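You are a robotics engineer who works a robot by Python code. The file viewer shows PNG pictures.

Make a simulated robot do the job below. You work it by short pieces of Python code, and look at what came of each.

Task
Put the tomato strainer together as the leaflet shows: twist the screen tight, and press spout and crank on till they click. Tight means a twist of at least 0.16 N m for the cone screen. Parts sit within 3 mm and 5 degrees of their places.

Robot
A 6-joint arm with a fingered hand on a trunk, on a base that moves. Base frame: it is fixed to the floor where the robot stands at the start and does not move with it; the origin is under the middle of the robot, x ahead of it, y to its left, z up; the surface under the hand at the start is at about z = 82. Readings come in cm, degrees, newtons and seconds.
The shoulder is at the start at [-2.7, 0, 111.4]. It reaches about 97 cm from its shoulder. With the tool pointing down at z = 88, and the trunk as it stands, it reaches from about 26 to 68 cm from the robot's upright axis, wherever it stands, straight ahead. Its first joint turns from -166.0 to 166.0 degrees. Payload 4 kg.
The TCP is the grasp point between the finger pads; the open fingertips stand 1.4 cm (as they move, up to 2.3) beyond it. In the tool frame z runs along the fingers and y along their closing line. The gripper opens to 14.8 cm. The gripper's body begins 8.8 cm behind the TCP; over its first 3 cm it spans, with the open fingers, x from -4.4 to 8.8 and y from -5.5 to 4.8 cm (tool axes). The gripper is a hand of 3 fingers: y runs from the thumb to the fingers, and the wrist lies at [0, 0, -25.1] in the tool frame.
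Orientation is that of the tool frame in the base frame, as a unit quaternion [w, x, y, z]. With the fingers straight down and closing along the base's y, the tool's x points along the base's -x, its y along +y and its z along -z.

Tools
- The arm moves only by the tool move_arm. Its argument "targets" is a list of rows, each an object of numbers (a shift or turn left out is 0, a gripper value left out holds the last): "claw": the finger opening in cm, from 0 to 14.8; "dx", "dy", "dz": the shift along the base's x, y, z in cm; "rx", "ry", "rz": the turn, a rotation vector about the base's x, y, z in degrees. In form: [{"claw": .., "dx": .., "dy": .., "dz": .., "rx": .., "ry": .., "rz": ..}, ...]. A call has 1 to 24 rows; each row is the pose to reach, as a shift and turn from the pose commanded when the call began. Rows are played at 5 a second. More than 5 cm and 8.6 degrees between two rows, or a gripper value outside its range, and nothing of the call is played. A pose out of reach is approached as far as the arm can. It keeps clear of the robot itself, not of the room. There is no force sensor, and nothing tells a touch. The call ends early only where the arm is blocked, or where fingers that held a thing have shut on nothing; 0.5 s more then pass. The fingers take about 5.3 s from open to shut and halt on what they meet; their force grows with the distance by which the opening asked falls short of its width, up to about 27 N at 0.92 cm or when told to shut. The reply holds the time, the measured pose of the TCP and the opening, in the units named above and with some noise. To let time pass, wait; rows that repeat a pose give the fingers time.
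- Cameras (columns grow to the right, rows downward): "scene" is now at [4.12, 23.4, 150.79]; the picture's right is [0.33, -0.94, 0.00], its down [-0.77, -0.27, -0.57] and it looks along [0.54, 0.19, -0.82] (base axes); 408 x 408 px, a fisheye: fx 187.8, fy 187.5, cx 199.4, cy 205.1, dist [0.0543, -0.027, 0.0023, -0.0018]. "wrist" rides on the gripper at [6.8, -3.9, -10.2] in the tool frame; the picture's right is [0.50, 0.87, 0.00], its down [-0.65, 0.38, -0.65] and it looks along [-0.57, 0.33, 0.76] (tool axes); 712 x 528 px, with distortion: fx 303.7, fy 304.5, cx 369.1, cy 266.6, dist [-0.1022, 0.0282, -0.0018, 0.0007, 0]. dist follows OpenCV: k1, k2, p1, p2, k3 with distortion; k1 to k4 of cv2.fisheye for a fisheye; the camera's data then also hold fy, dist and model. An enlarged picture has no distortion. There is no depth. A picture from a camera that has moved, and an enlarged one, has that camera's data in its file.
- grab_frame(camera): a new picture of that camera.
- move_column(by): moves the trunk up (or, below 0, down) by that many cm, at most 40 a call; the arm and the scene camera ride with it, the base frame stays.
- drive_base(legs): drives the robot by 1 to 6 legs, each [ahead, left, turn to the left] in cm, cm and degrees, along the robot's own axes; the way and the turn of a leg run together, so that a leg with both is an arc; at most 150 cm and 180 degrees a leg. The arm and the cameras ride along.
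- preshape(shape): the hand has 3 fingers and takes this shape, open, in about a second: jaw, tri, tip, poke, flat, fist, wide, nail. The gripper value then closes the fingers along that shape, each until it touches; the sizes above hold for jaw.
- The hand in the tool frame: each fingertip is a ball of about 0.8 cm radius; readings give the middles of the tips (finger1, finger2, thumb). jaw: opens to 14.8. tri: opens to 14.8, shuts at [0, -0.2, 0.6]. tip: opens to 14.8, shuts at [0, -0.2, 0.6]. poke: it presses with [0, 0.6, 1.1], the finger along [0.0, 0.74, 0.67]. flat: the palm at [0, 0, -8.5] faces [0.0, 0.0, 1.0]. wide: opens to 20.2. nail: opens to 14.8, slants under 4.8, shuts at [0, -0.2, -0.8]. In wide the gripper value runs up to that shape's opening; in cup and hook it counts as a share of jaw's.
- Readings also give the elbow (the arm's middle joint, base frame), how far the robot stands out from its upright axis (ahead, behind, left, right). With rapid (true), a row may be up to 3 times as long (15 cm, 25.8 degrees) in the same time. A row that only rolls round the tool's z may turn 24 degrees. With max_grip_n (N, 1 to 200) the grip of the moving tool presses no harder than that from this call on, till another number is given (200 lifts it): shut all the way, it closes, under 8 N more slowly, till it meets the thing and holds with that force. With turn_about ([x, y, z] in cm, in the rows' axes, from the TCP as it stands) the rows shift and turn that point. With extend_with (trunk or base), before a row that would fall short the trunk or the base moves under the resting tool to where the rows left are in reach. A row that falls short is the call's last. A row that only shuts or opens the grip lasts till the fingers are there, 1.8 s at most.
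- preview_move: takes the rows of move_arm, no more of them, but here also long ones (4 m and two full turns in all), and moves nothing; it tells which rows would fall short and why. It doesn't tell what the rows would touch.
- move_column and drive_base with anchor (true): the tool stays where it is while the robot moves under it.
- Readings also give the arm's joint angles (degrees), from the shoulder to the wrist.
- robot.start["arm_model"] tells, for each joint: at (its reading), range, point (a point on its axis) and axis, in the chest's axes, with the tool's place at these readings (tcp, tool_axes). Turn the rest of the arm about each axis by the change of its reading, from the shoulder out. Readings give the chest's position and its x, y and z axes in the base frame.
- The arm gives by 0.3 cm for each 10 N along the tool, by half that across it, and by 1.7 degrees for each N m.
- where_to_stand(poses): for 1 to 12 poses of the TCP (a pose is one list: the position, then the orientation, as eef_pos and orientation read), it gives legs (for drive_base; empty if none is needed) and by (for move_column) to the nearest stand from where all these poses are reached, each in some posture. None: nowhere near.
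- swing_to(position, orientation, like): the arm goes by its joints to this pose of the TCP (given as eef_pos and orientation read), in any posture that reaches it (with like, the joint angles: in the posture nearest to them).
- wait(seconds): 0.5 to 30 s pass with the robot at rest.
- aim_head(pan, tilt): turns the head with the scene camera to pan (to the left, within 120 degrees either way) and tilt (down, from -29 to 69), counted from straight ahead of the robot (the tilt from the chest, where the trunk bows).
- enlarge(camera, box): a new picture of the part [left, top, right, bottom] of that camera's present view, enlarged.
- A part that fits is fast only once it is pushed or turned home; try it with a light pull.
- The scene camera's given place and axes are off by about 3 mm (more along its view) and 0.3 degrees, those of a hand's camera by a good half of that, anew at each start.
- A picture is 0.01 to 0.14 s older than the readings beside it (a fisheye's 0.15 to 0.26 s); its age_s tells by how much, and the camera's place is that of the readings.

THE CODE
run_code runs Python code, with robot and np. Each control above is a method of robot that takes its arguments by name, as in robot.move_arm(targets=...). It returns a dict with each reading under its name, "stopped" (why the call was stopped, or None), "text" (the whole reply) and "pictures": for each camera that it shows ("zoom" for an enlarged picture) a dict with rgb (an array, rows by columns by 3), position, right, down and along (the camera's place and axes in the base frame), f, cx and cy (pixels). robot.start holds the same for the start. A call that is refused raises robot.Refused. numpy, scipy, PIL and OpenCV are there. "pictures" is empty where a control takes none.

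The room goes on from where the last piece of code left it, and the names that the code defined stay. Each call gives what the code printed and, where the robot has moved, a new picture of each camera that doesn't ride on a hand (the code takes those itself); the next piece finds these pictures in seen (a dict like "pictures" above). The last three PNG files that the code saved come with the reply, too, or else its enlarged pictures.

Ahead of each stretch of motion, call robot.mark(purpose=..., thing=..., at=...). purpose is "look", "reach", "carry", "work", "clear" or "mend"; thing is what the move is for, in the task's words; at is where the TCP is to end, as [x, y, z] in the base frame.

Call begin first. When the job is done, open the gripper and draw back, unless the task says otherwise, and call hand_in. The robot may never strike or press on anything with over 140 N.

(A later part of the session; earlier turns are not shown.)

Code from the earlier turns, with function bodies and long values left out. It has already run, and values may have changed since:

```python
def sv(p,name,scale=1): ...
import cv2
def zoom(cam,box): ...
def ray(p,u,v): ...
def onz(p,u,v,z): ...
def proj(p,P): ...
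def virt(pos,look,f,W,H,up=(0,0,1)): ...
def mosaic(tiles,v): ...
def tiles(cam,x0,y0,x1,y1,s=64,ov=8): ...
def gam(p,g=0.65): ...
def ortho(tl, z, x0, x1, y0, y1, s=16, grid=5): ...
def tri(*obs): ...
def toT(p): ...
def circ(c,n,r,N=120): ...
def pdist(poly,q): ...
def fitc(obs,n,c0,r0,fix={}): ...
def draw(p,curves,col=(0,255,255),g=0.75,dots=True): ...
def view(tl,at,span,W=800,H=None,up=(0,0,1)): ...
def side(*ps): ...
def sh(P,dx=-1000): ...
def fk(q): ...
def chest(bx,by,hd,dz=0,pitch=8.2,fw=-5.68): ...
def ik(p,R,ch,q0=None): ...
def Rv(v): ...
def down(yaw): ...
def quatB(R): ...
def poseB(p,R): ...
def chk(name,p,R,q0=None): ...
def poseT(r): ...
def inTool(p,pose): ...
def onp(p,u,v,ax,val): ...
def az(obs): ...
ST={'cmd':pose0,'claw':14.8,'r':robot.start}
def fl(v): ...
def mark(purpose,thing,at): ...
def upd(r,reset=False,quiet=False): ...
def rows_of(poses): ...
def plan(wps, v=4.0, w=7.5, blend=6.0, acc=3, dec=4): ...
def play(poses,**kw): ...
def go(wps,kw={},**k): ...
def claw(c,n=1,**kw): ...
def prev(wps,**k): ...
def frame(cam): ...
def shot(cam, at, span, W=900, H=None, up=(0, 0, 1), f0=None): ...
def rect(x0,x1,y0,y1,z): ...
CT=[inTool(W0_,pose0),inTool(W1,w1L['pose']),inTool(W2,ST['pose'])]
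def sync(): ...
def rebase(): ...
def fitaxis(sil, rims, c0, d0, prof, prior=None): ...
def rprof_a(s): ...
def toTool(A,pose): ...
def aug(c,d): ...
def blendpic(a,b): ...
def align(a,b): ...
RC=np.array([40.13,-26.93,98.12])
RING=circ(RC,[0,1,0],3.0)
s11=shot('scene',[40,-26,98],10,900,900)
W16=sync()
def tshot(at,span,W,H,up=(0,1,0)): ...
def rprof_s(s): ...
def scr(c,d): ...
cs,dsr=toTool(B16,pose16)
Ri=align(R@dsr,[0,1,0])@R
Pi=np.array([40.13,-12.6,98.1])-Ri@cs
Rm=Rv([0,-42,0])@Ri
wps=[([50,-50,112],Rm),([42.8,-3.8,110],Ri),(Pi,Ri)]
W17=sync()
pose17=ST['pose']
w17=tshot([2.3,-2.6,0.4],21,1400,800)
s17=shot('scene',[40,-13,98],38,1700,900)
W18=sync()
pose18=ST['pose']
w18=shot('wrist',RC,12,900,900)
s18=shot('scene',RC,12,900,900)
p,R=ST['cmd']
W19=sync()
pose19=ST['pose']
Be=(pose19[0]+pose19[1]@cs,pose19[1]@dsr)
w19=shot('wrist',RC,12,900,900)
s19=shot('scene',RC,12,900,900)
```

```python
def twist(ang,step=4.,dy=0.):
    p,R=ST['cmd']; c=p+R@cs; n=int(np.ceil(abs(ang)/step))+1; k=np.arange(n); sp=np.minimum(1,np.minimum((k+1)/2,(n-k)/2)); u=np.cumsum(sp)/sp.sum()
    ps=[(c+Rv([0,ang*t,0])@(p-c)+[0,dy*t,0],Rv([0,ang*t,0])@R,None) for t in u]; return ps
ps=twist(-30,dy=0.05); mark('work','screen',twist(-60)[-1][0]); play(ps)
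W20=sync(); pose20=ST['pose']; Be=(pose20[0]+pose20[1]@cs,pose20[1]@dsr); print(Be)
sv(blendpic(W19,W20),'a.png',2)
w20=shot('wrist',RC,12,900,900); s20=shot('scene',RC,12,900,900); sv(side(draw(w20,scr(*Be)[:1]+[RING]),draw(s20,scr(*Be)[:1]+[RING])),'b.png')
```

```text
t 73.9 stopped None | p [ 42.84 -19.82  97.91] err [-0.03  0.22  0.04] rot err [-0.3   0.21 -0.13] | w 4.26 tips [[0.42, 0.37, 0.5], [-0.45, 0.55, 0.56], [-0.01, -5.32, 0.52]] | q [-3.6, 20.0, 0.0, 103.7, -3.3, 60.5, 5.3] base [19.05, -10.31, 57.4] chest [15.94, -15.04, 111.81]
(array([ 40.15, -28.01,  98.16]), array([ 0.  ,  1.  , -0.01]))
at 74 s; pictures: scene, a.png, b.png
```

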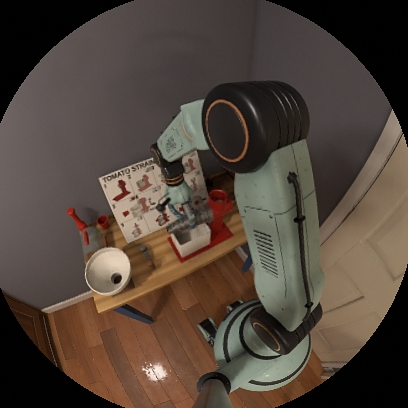

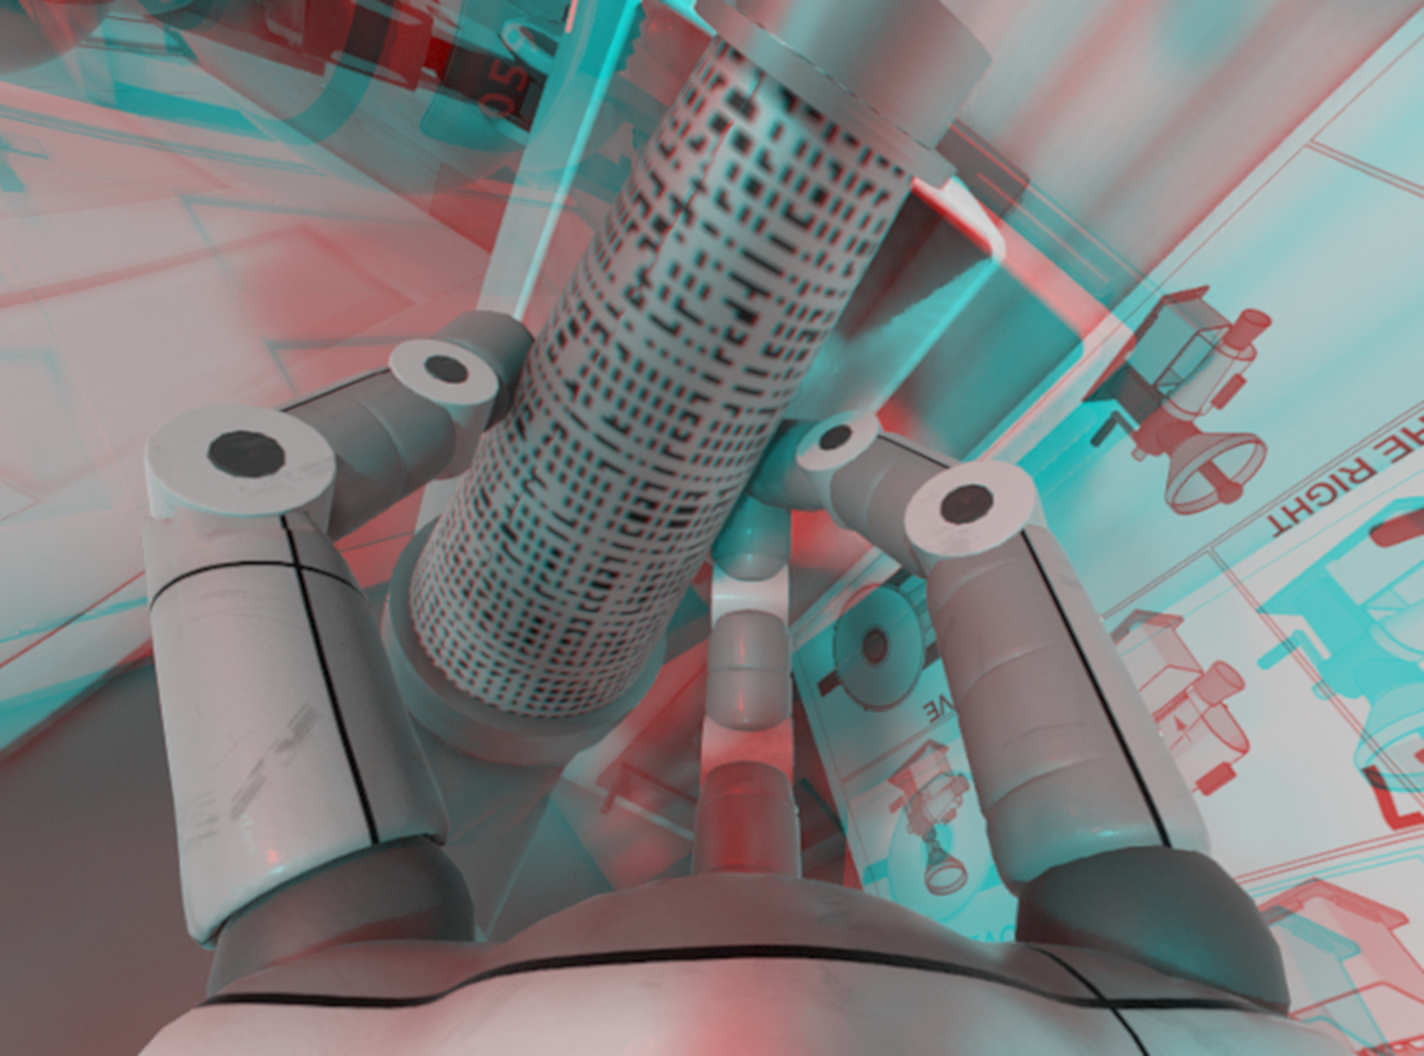

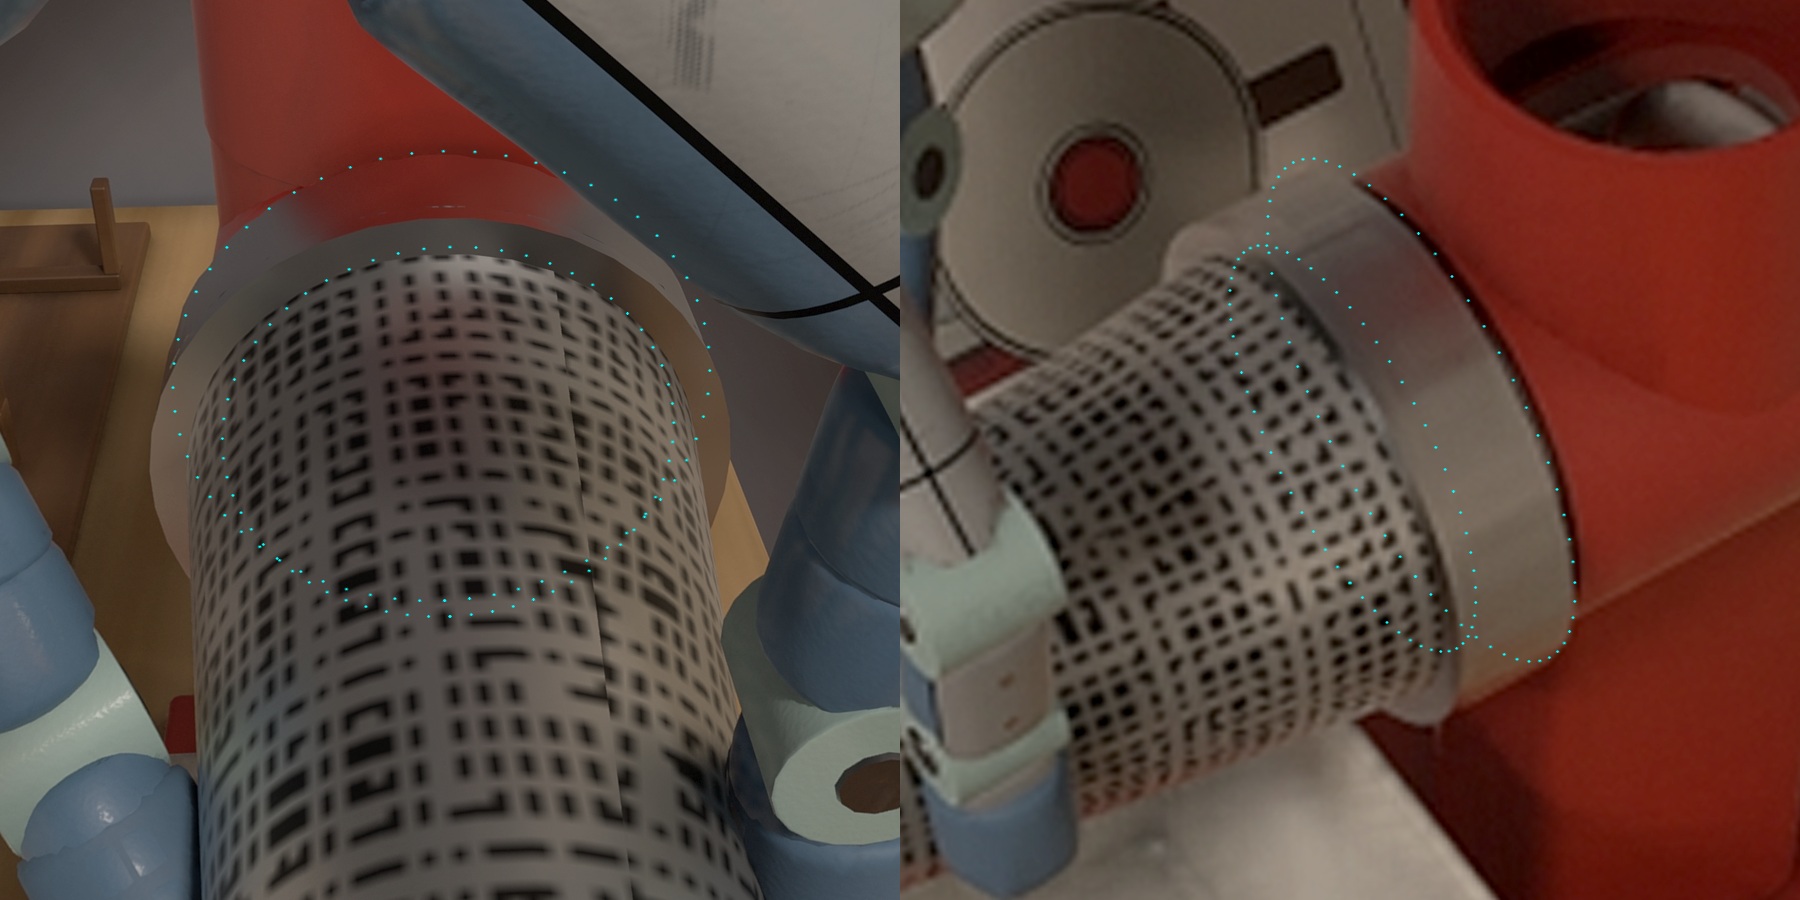

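```python
def unwrap(p,c,d,e0,ph=(-60,60),ss=(3,13),n=(480,400)):
    d=np.array(d,float); e0=np.array(e0,float); e0=e0-d*(e0@d); e0/=np.linalg.norm(e0); e1=np.cross(d,e0)
    P,S=np.meshgrid(np.radians(np.linspace(*ph,n[0])),np.linspace(*ss,n[1]))
    X=np.array(c)+S[...,None]*d+rprof_s(S)[...,None]*(np.cos(P)[...,None]*e0+np.sin(P)[...,None]*e1)
    q=proj(p,X.reshape(-1,3)).reshape(n[1],n[0],2).astype('float32')
    g=cv2.remap(cv2.cvtColor(p['rgb'],cv2.COLOR_RGB2GRAY).astype('float32'),q[...,0],q[...,1],cv2.INTER_CUBIC); return g/(cv2.GaussianBlur(g,(0,0),15)+3)
def slip(Wa,Wb):
    cam=dict(CT[0]); 
    for k in('position','right','down','along'): cam[k]=np.mean([g[k] for g in CT],0)
    U=[unwrap(dict(cam,rgb=W['rgb']),cs,dsr,[0,-0.12,-1]) for W in(Wa,Wb)]
    m=cv2.matchTemplate(U[1],U[0][60:340,160:320],cv2.TM_CCOEFF_NORMED); _,mx,_,l=cv2.minMaxLoc(m)
    return (l[0]-160)*120/479,(l[1]-60)*10/399,mx
print(slip(W18,W19),slip(W19,W20))
play(twist(-30,dy=0.08))
W21=sync(); pose21=ST['pose']; Be=(pose21[0]+pose21[1]@cs,pose21[1]@dsr); print(Be); print(slip(W19,W21))
sv(blendpic(W20,W21),'a.png',2)
w21=shot('wrist',RC,12,900,900); s21=shot('scene',RC,12,900,900); sv(side(draw(w21,scr(*Be)[:1]+[RING]),draw(s21,scr(*Be)[:1]+[RING])),'b.png')
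```

```text
(0.7515657620041754, 0.05012531328320802, 0.9783970713615417) (1.2526096033402923, 0.02506265664160401, 0.9661240577697754)
t 76.0 stopped None | p [ 42.73 -19.89  99.2 ] err [ 0.1   0.07 -0.03] rot err [-0.06 -0.06 -0.19] | w 4.3 tips [[0.42, 0.37, 0.5], [-0.52, 0.55, 0.59], [0.03, -5.42, 0.56]] | q [-4.9, 3.4, 0.0, 129.1, -13.8, 22.1, 17.2] base [19.05, -10.31, 57.4] chest [15.96, -15.07, 111.8]
(array([ 40.28, -28.17,  98.16]), array([0., 1., 0.]))
(0.25052192066805845, 0.02506265664160401, 0.9719615578651428)
at 76 s; pictures: scene, a.png, b.png
```

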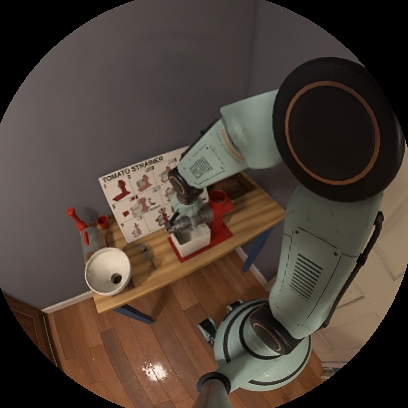

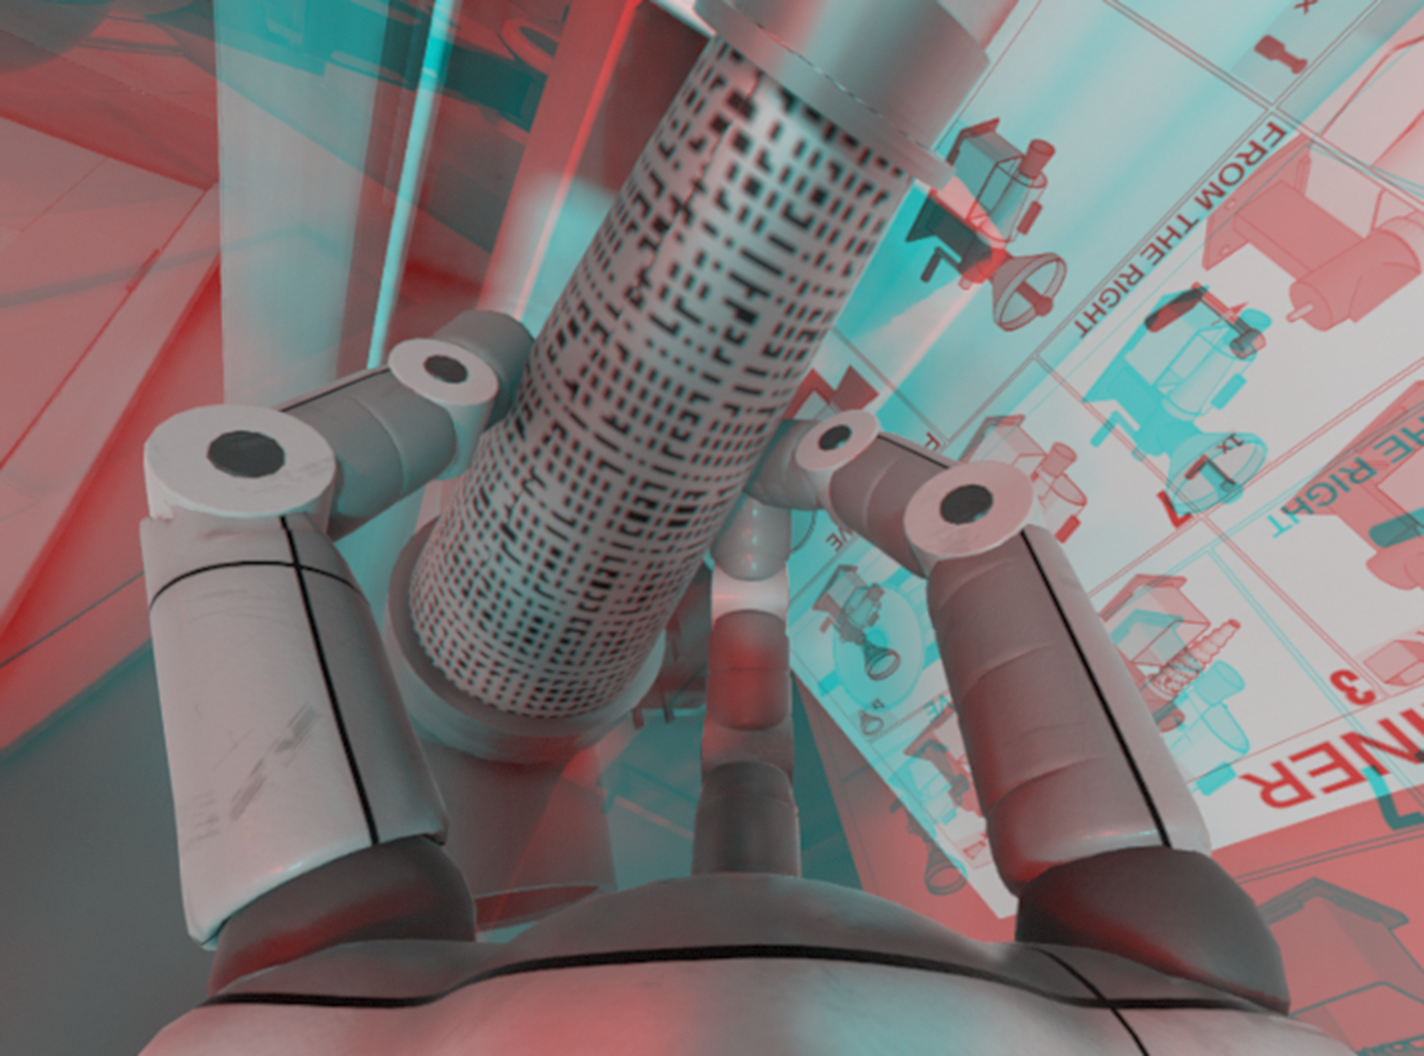

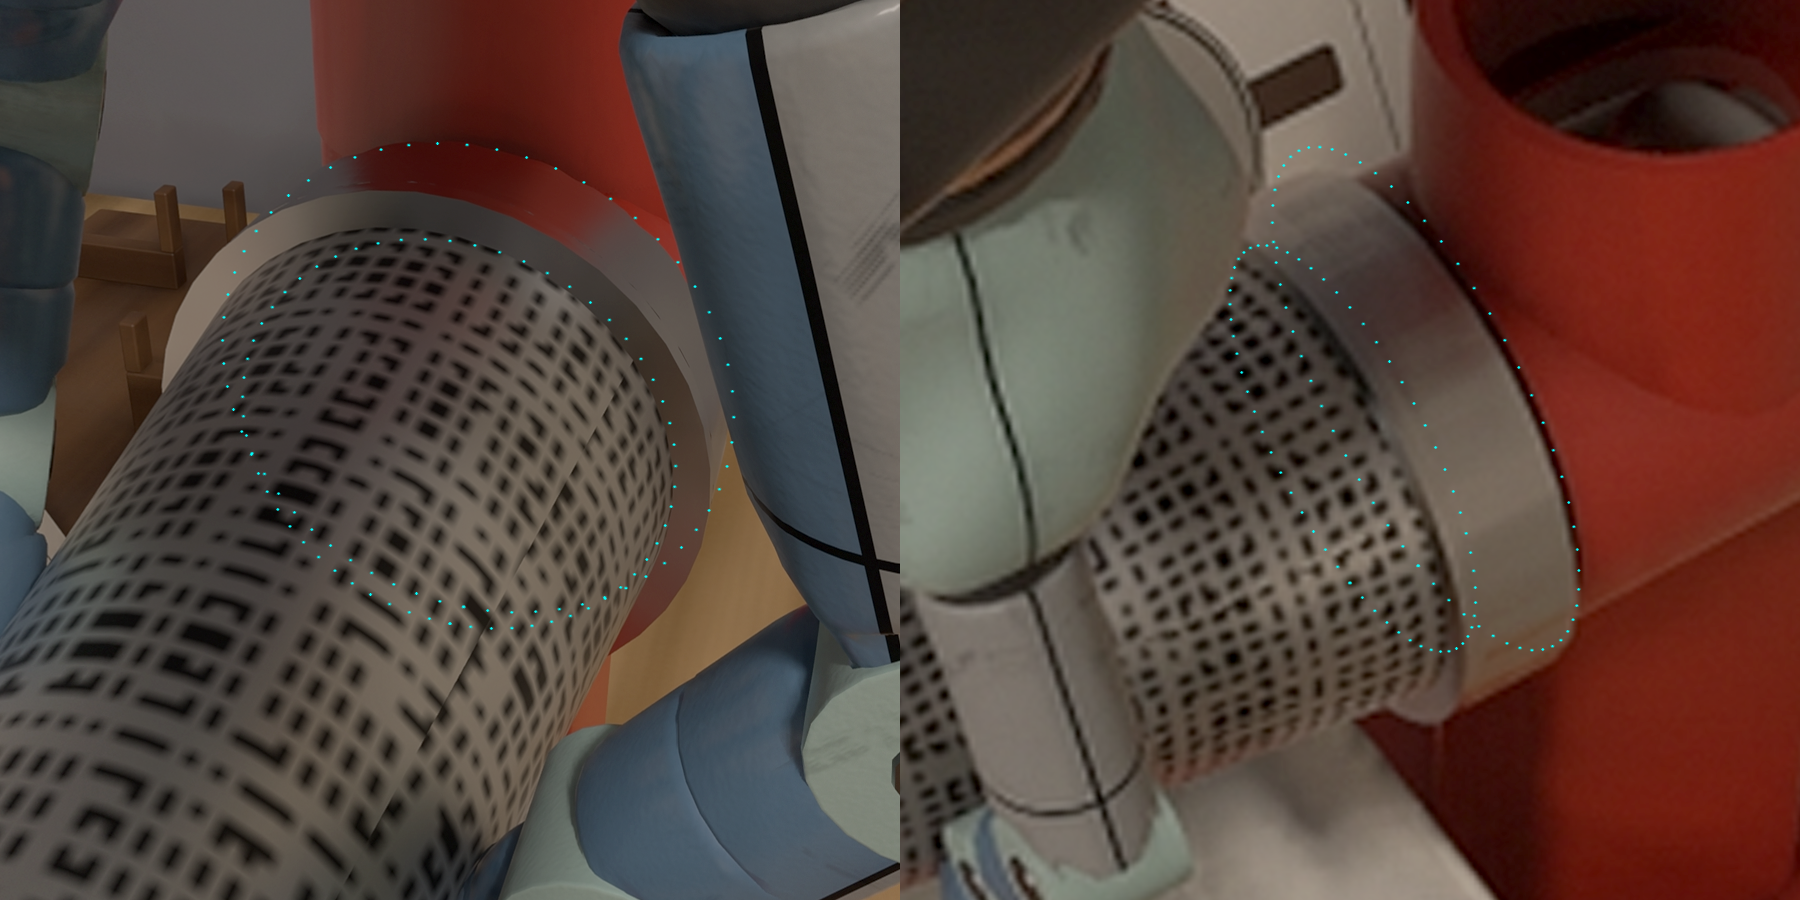

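```python
def cyl(p,r,y0=-24.5,y1=-30,ph=(-120,30),s=200):
    P,Y=np.meshgrid(np.radians(np.linspace(*ph,200)),np.linspace(y0,y1,int(abs(y1-y0)*s)),indexing='ij')
    X=np.stack([40.13+r*np.sin(P),Y,98.08+r*np.cos(P)],-1); q=proj(p,X.reshape(-1,3)).reshape(*P.shape,2).astype('float32')
    im=cv2.remap(gam(p)['rgb'],q[...,0],q[...,1],cv2.INTER_CUBIC)
    for y in np.arange(np.floor(y0),y1,-0.5):
        u=int((y0-y)*s); cv2.line(im,(u,0),(u,12),(0,255,255),1); cv2.line(im,(u,95),(u,105),(0,255,255),1); cv2.putText(im,'%g'%y,(u+2,12),0,.4,(255,255,0),1)
    return im
sv({'rgb':np.vstack([cyl(s11,3.0)]+[cyl(s,3.7) for s in(s19,s20,s21)])},'a.png',1.5)
```

```text
at 76 s; pictures: a.png
```

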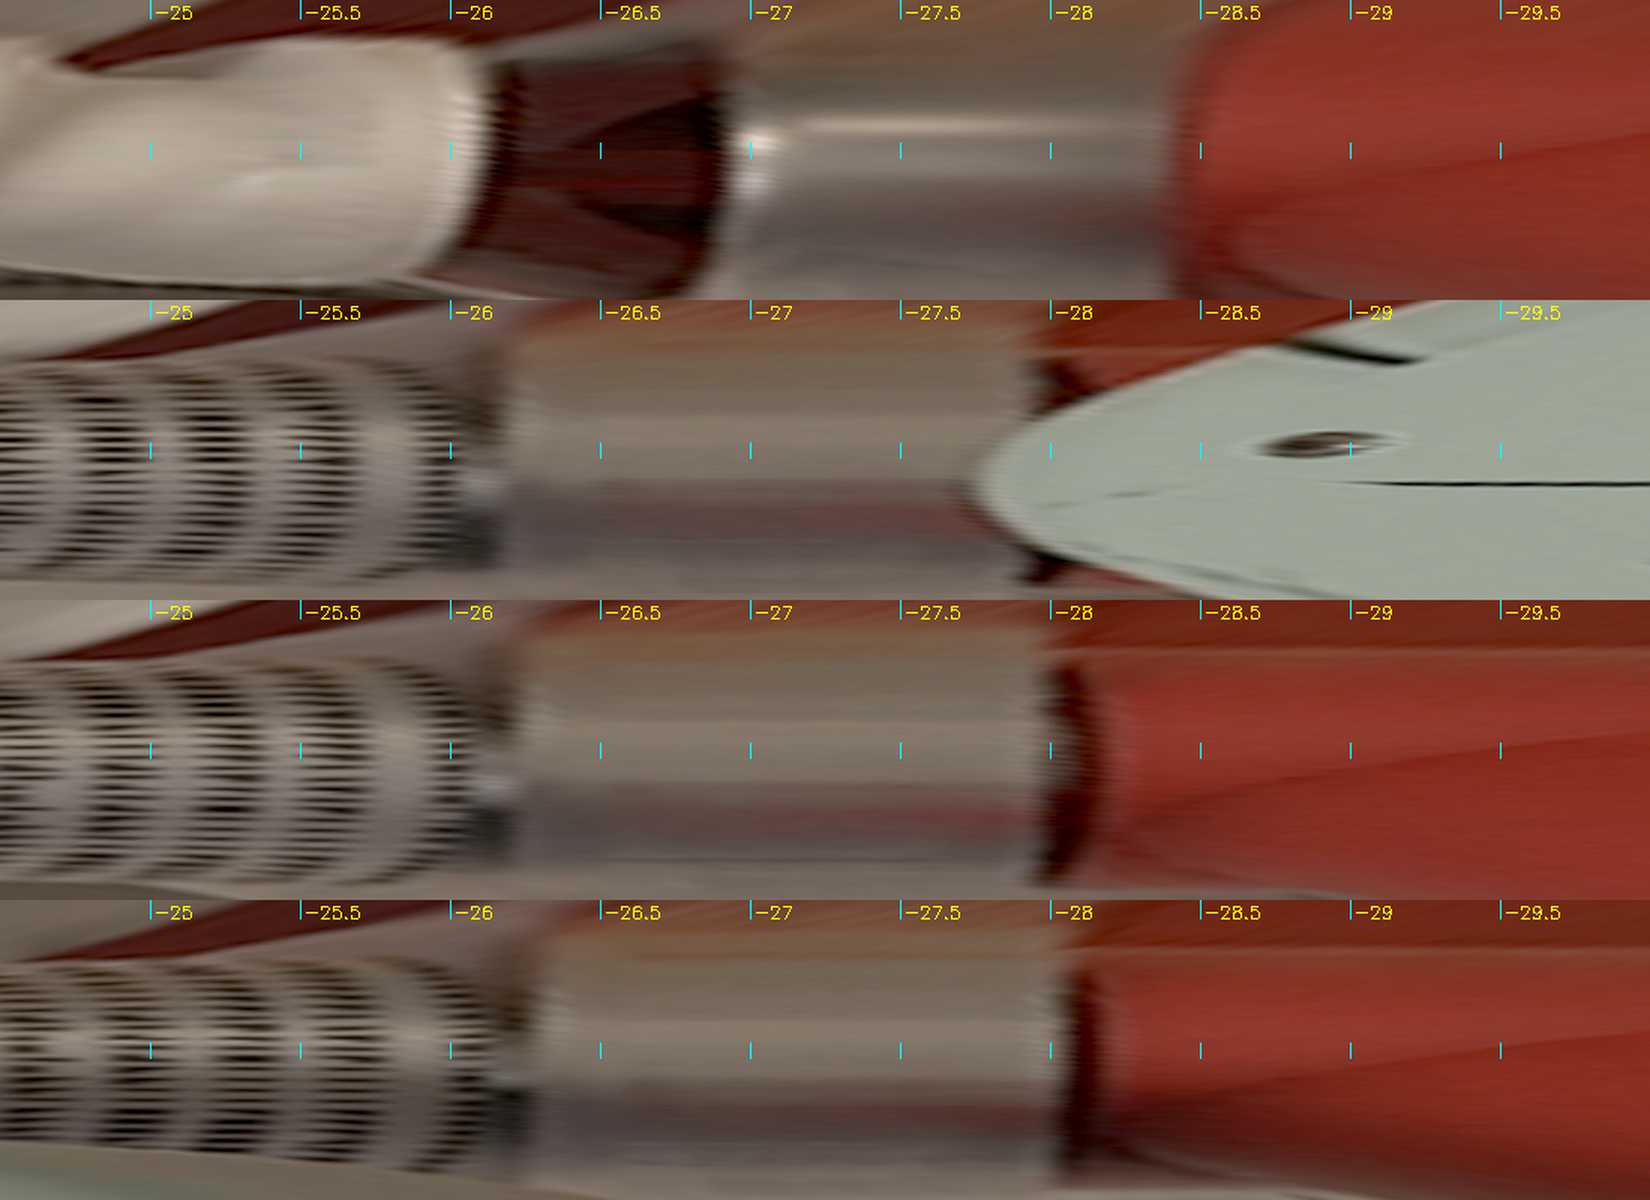

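```python
def regrip(ang=57):
    mark('reach','screen',twist(ang)[-1][0])
    claw(11.0)
    ps=twist(ang,step=7); play(ps)
    claw(0,2)
regrip()
W22=sync(); pose22=ST['pose']; Be=(pose22[0]+pose22[1]@cs,pose22[1]@dsr); print(Be)
sv(blendpic(W21,W22),'a.png',2)
```

```text
t 77.5 stopped None | p [ 42.66 -19.98  99.17] err [ 0.03 -0.03 -0.06] rot err [-0.1  -0.06  0.03] | w 11.55 tips [[5.46, 3.13, 0.63], [-5.4, 3.05, 0.45], [0.0, -7.04, 0.56]] | q [-4.8, 3.3, 0.0, 128.9, -13.7, 22.5, 16.9] base [19.05, -10.31, 57.4] chest [16.1, -15.16, 111.77]
t 79.9 stopped None | p [ 42.48 -19.98  96.71] err [ 0.   -0.02  0.02] rot err [ 0.1  -0.09  0.29] | w 11.21 tips [[5.46, 3.13, 0.63], [-5.4, 3.05, 0.45], [0.06, -6.31, 0.59]] | q [-2.8, 38.2, 0.0, 81.5, -1.5, 91.1, 1.9] base [19.05, -10.31, 57.4] chest [16.11, -15.16, 111.77]
t 84.5 stopped None | p [ 42.3  -19.96  96.58] err [-0.18 -0.01 -0.11] rot err [ 0.   -0.39  0.13] | w 4.46 tips [[0.41, 0.52, 0.56], [-0.57, 0.59, 0.5], [0.01, -5.28, 0.52]] | q [-2.8, 38.0, 0.0, 82.0, -1.6, 90.6, 2.0] base [19.04, -10.31, 57.4] chest [16.08, -15.16, 111.77]
(array([ 40.07, -28.15,  97.96]), array([-0.01,  1.  ,  0.  ]))
at 85 s; pictures: scene, a.png
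```

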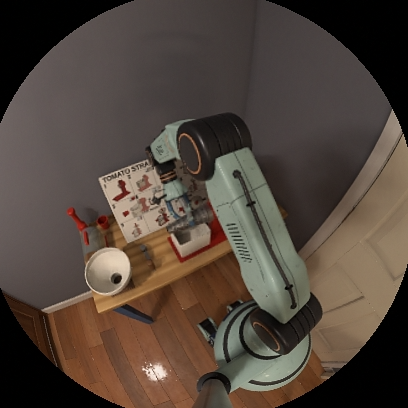

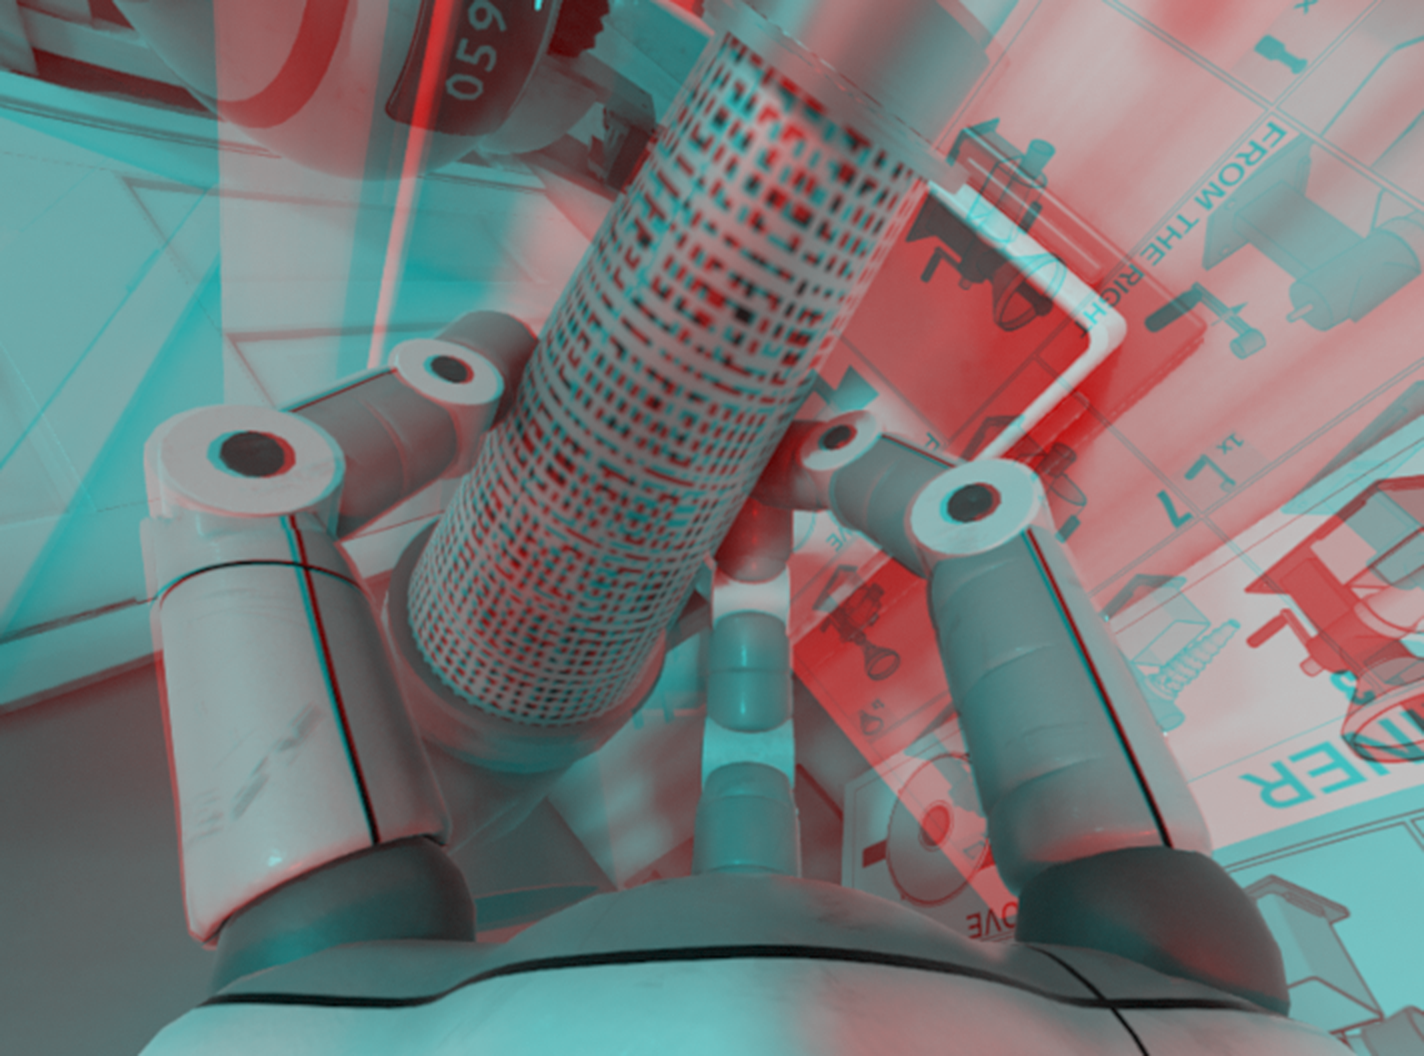

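```python
def stroke(W_ref,total=57,n=3):
    mark('work','screen',twist(-total)[-1][0])
    for i in range(n):
        play(twist(-total/n,dy=-0.1/n)); W=sync(); s=slip(W_ref,W); print('slip',s)
        if abs(s[0])>3.5 or s[2]<0.6: break
    return W
W23=stroke(W22)
sv(blendpic(W22,W23),'a.png',2)
s23=shot('scene',RC,12,900,900)
sv({'rgb':np.vstack([cyl(s,3.7) for s in(s21,s23)])},'b.png',1.5)
```

```text
t 86.2 stopped None | p [ 42.74 -20.01  97.24] err [-0.07 -0.03 -0.26] rot err [-0.38 -0.08  0.23] | w 4.42 tips [[0.47, 0.4, 0.46], [-0.57, 0.59, 0.5], [0.01, -5.28, 0.52]] | q [-3.4, 25.1, 0.0, 97.4, -2.9, 69.3, 4.2] base [19.05, -10.31, 57.4] chest [16.1, -15.18, 111.77]
slip (-0.25052192066805845, -0.02506265664160401, 0.9663559198379517)
t 87.9 stopped None | p [ 42.75 -20.08  98.19] err [-0.11 -0.05 -0.19] rot err [-0.19 -0.38  0.08] | w 4.42 tips [[0.47, 0.4, 0.46], [-0.57, 0.57, 0.64], [0.01, -5.28, 0.52]] | q [-3.9, 13.0, 0.0, 113.7, -5.2, 46.1, 7.4] base [19.05, -10.31, 57.4] chest [16.12, -15.18, 111.77]
slip (-0.25052192066805845, 0.0, 0.9562085270881653)
t 89.6 stopped None | p [ 42.76 -20.09  98.87] err [ 0.14 -0.04 -0.36] rot err [-0.32 -0.5  -0.03] | w 4.42 tips [[0.47, 0.4, 0.46], [-0.46, 0.48, 0.62], [-0.05, -5.41, 0.61]] | q [-4.9, 3.4, 0.0, 129.6, -15.3, 21.2, 18.5] base [19.05, -10.31, 57.4] chest [16.13, -15.12, 111.77]
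slip (-1.5031315240083507, -0.02506265664160401, 0.9156573414802551)
at 90 s; pictures: scene, a.png, b.png
```

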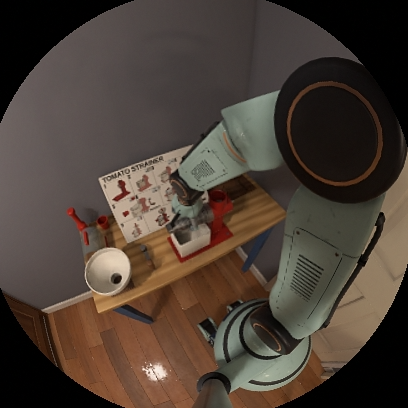

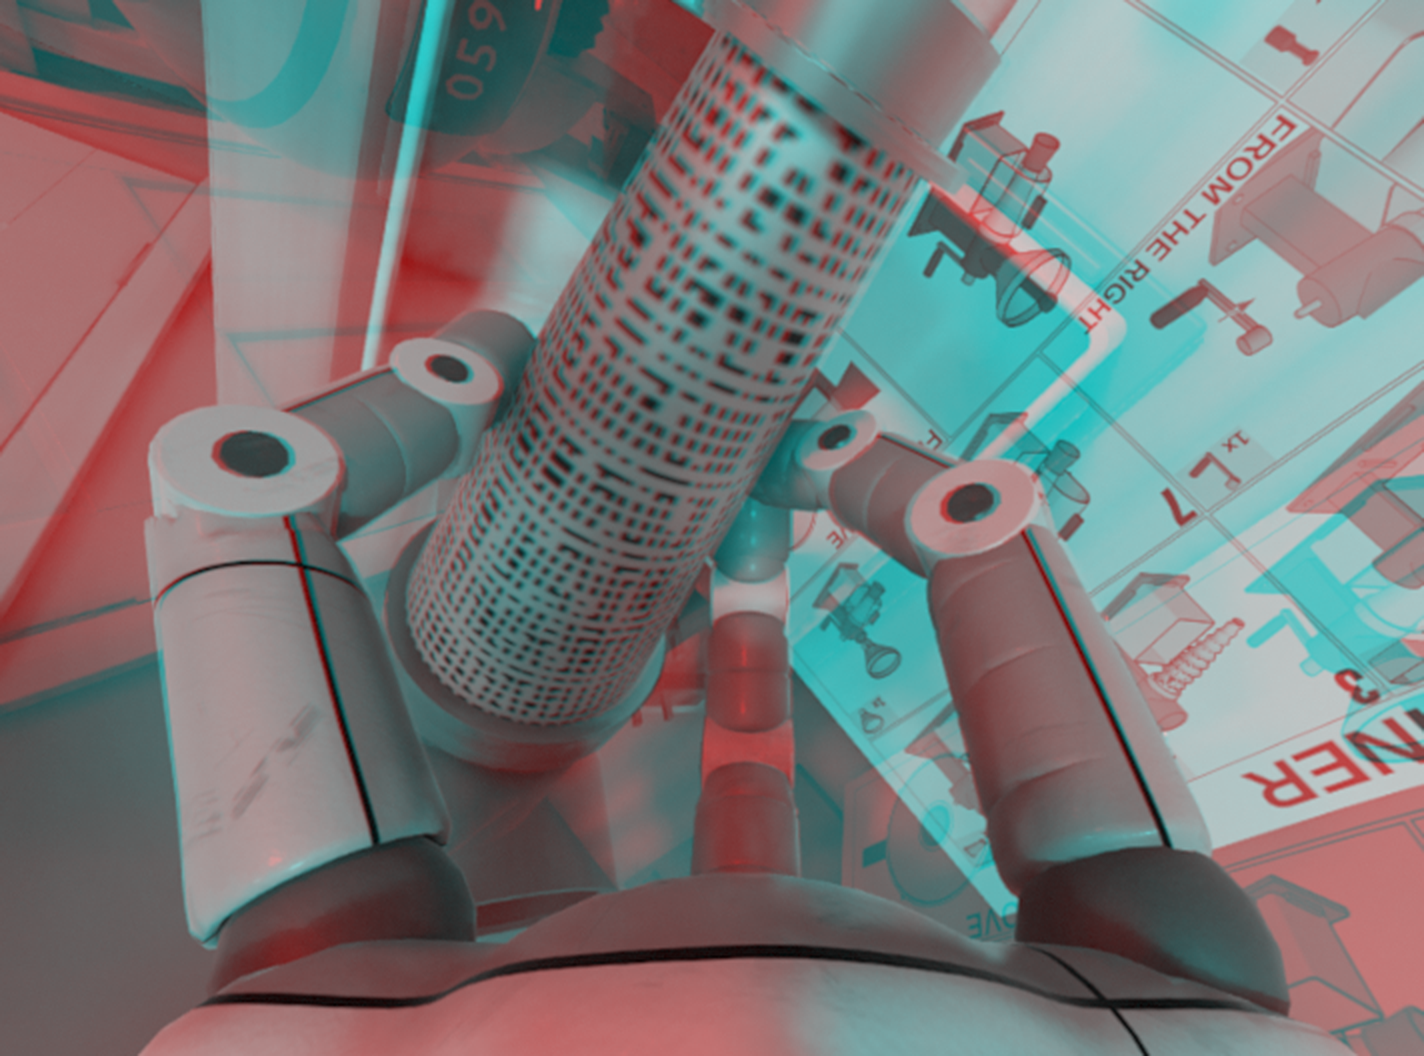

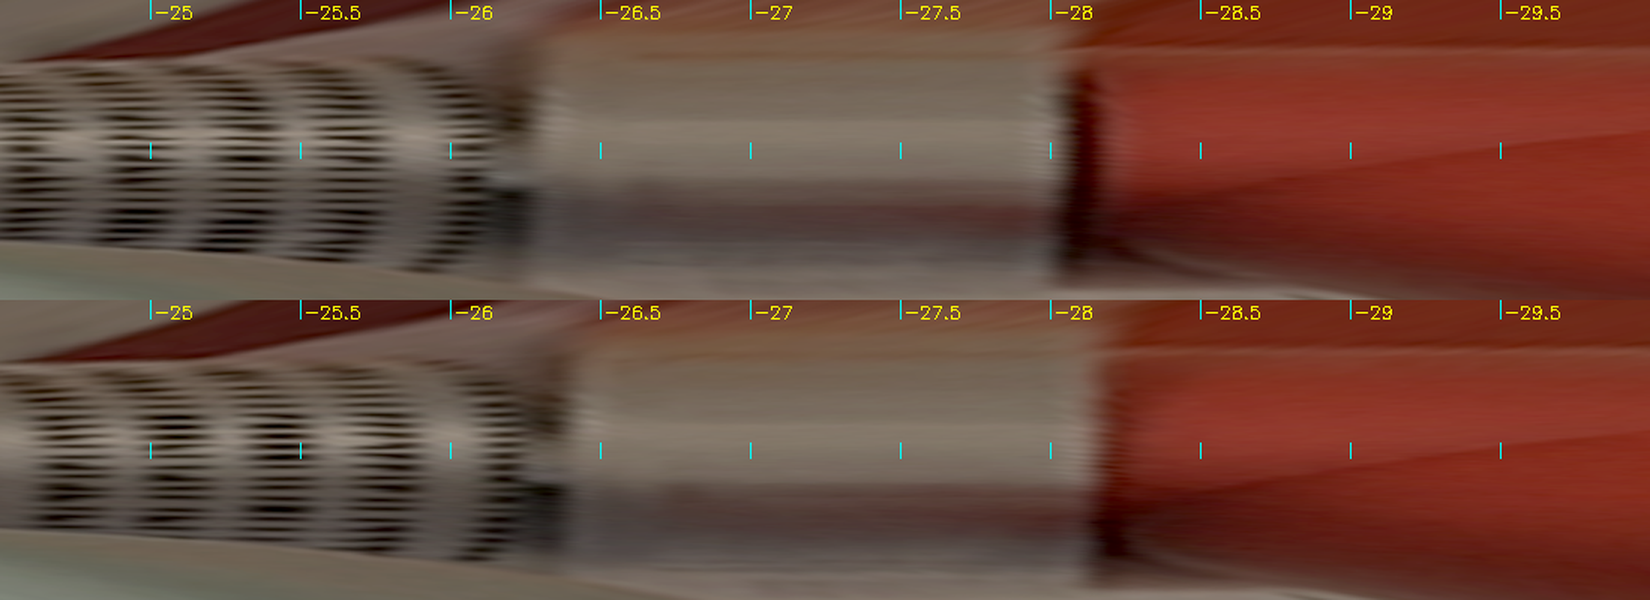

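```python
regrip()
W24=sync()
W25=stroke(W24)
sv(blendpic(W24,W25),'a.png',2)
s25=shot('scene',RC,12,900,900)
sv({'rgb':np.vstack([cyl(s,3.7) for s in(s23,s25)])},'b.png',1.5)
```

```text
t 91.1 stopped None | p [ 42.56 -20.07  99.19] err [-0.07 -0.01 -0.04] rot err [-0.05 -0.17 -0.07] | w 11.58 tips [[5.52, 3.13, 0.67], [-5.49, 3.25, 0.61], [0.02, -7.03, 0.65]] | q [-4.7, 3.2, 0.0, 129.1, -13.7, 22.2, 17.0] base [19.05, -10.31, 57.4] chest [16.1, -15.16, 111.77]
t 93.5 stopped None | p [ 42.55 -20.1   96.72] err [ 0.08 -0.04  0.03] rot err [-0.17 -0.06  0.26] | w 11.23 tips [[5.52, 3.13, 0.67], [-5.49, 3.25, 0.61], [-0.05, -6.34, 0.65]] | q [-2.7, 38.2, 0.0, 81.4, -1.6, 91.2, 2.1] base [19.05, -10.31, 57.4] chest [16.1, -15.15, 111.78]
t 98.3 stopped None | p [ 42.49 -20.    96.69] err [ 0.01  0.06 -0.  ] rot err [-0.07 -0.14  0.11] | w 4.5 tips [[0.58, 0.47, 0.31], [-0.4, 0.64, 0.49], [0.09, -5.36, 0.53]] | q [-2.7, 38.2, 0.0, 81.6, -1.6, 91.0, 2.1] base [19.04, -10.31, 57.4] chest [16.09, -15.15, 111.77]
t 99.9 stopped None | p [ 42.77 -20.04  97.38] err [-0.04  0.05 -0.12] rot err [-0.24 -0.15  0.2 ] | w 4.49 tips [[0.64, 0.38, 0.44], [-0.4, 0.64, 0.49], [0.09, -5.36, 0.53]] | q [-3.1, 25.1, 0.0, 97.3, -2.6, 69.4, 3.8] base [19.04, -10.31, 57.4] chest [16.07, -15.17, 111.77]
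slip (-0.25052192066805845, 0.0, 0.987501859664917)
t 101.5 stopped None | p [ 42.92 -20.22  98.32] err [ 0.05 -0.1  -0.06] rot err [-0.28 -0.04  0.19] | w 4.48 tips [[0.62, 0.3, 0.5], [-0.42, 0.63, 0.64], [0.09, -5.36, 0.53]] | q [-3.8, 13.2, 0.0, 113.2, -5.1, 46.7, 7.1] base [19.05, -10.31, 57.4] chest [16.1, -15.16, 111.77]
slip (0.0, 0.0, 0.9588906764984131)
t 103.2 stopped None | p [ 42.53 -20.17  99.13] err [-0.1  -0.02 -0.1 ] rot err [-0.2  -0.09  0.01] | w 4.41 tips [[0.62, 0.3, 0.5], [-0.42, 0.63, 0.64], [0.09, -5.36, 0.53]] | q [-4.6, 3.5, 0.0, 129.2, -14.1, 22.1, 17.2] base [19.05, -10.31, 57.4] chest [16.11, -15.15, 111.77]
slip (1.2526096033402923, 0.02506265664160401, 0.948603093624115)
at 103 s; pictures: scene, a.png, b.png
```

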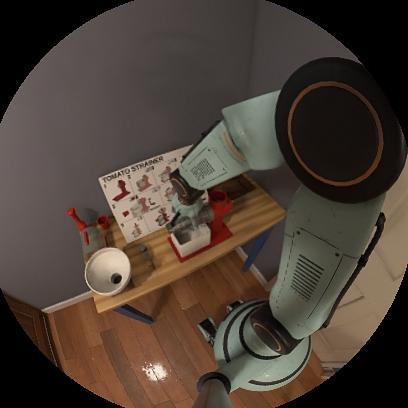

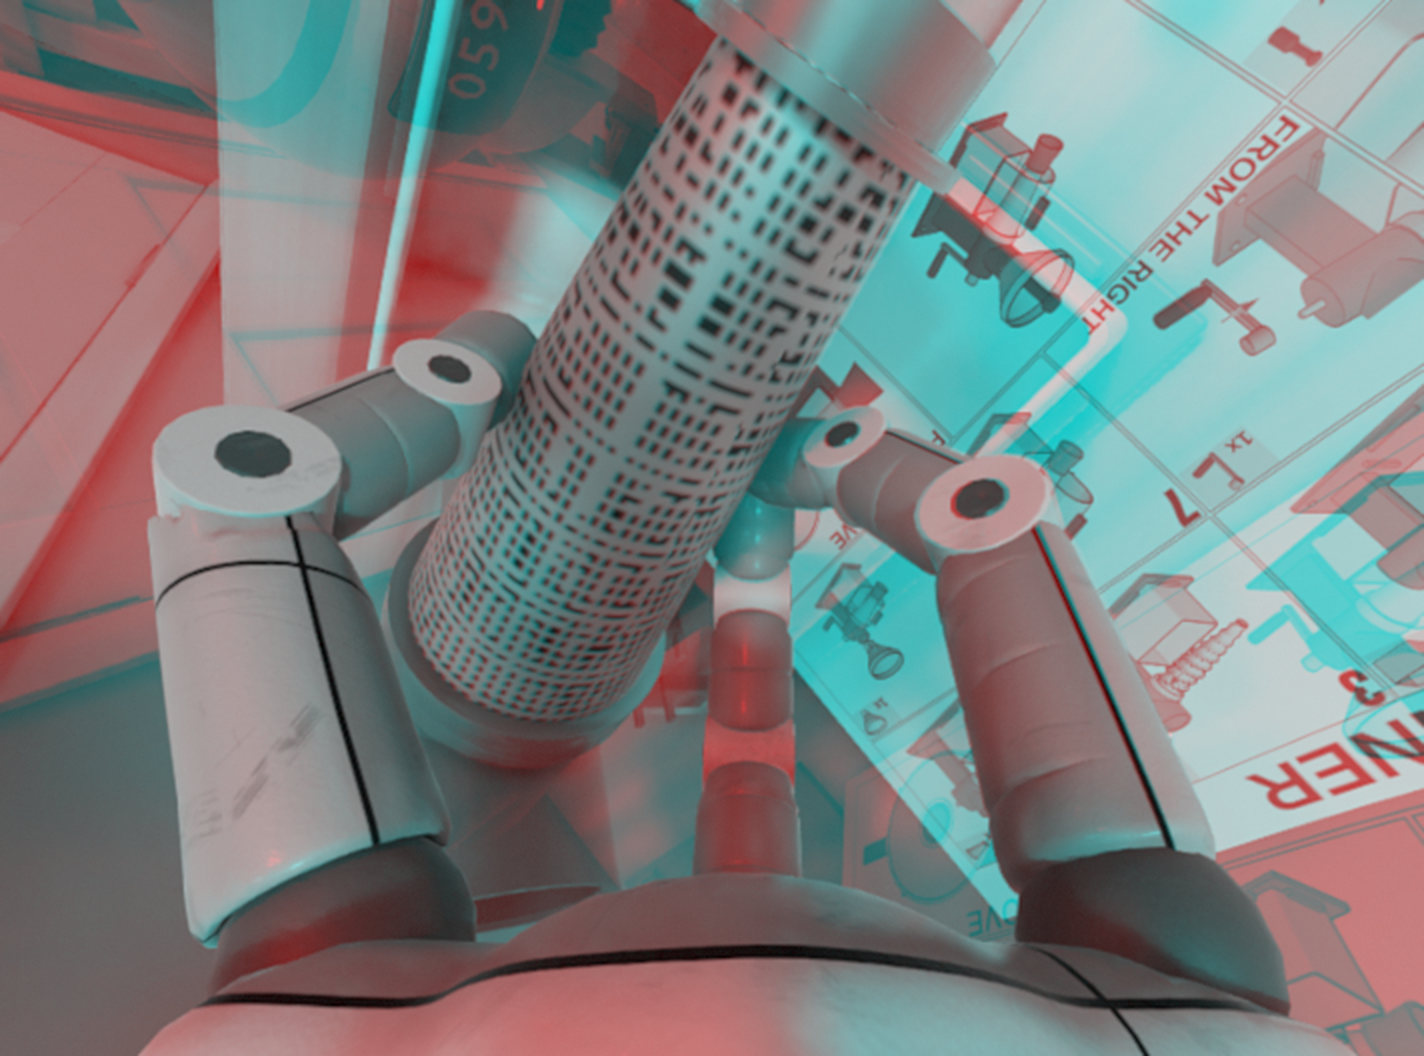

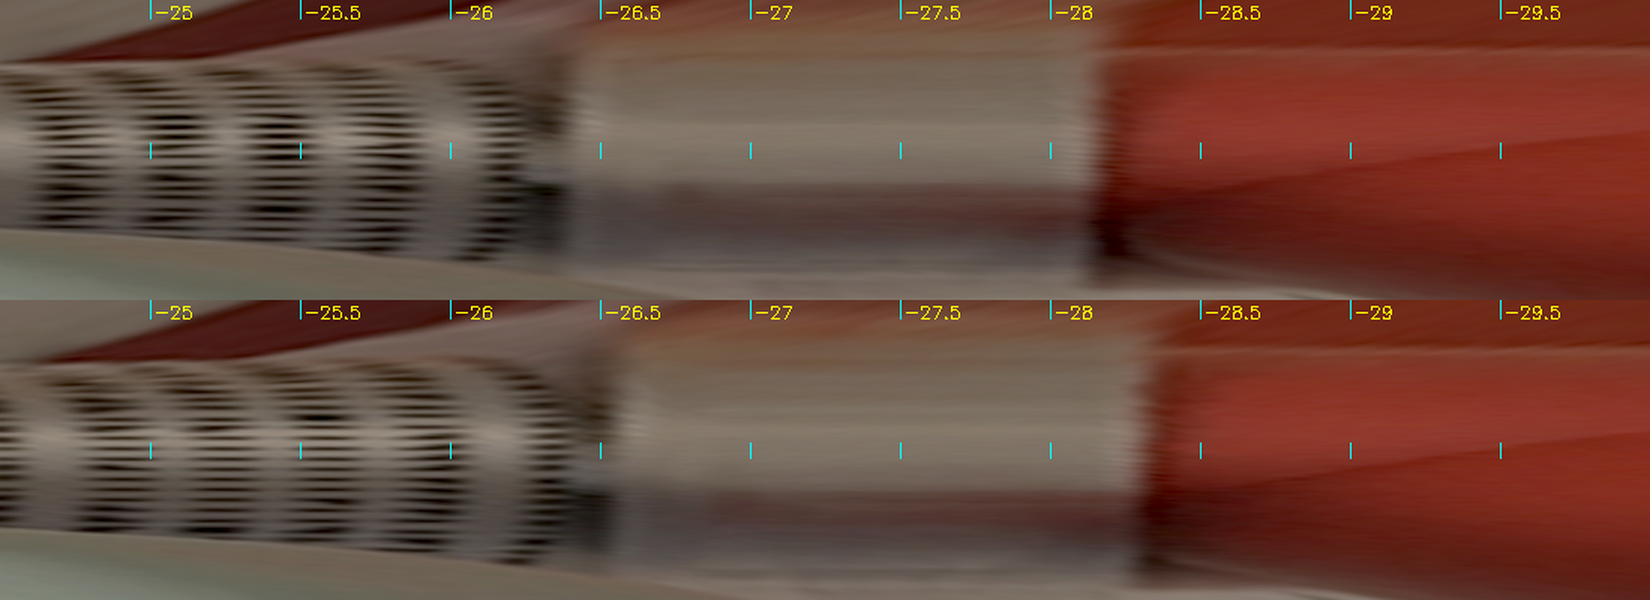

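```python
ps=twist(-8,step=2.5); chk('tw',ps[-1][0],ps[-1][1],ST['r']['joint angles'])
mark('work','screen',ps[-1][0]); play(ps); W26=sync(); print(slip(W24,W26))
```

```text
tw             [ -5.   0.   0. 136. -30.  12.  33.] 0.0 elbow [  8.19 -21.24 147.77] wrist [ 31.46 -18.85 122.06]
t 104.5 stopped None | p [ 42.58 -20.18  99.47] err [ 0.13 -0.02 -0.09] rot err [-0.25  0.11 -0.01] | w 4.47 tips [[0.62, 0.3, 0.5], [-0.28, 0.54, 0.56], [0.09, -5.36, 0.53]] | q [-5.1, 0.7, 0.0, 135.6, -31.5, 11.7, 35.0] base [19.05, -10.31, 57.4] chest [16.12, -15.16, 111.77]
(1.0020876826722338, 0.02506265664160401, 0.943149983882904)
at 104 s; pictures: scene
```

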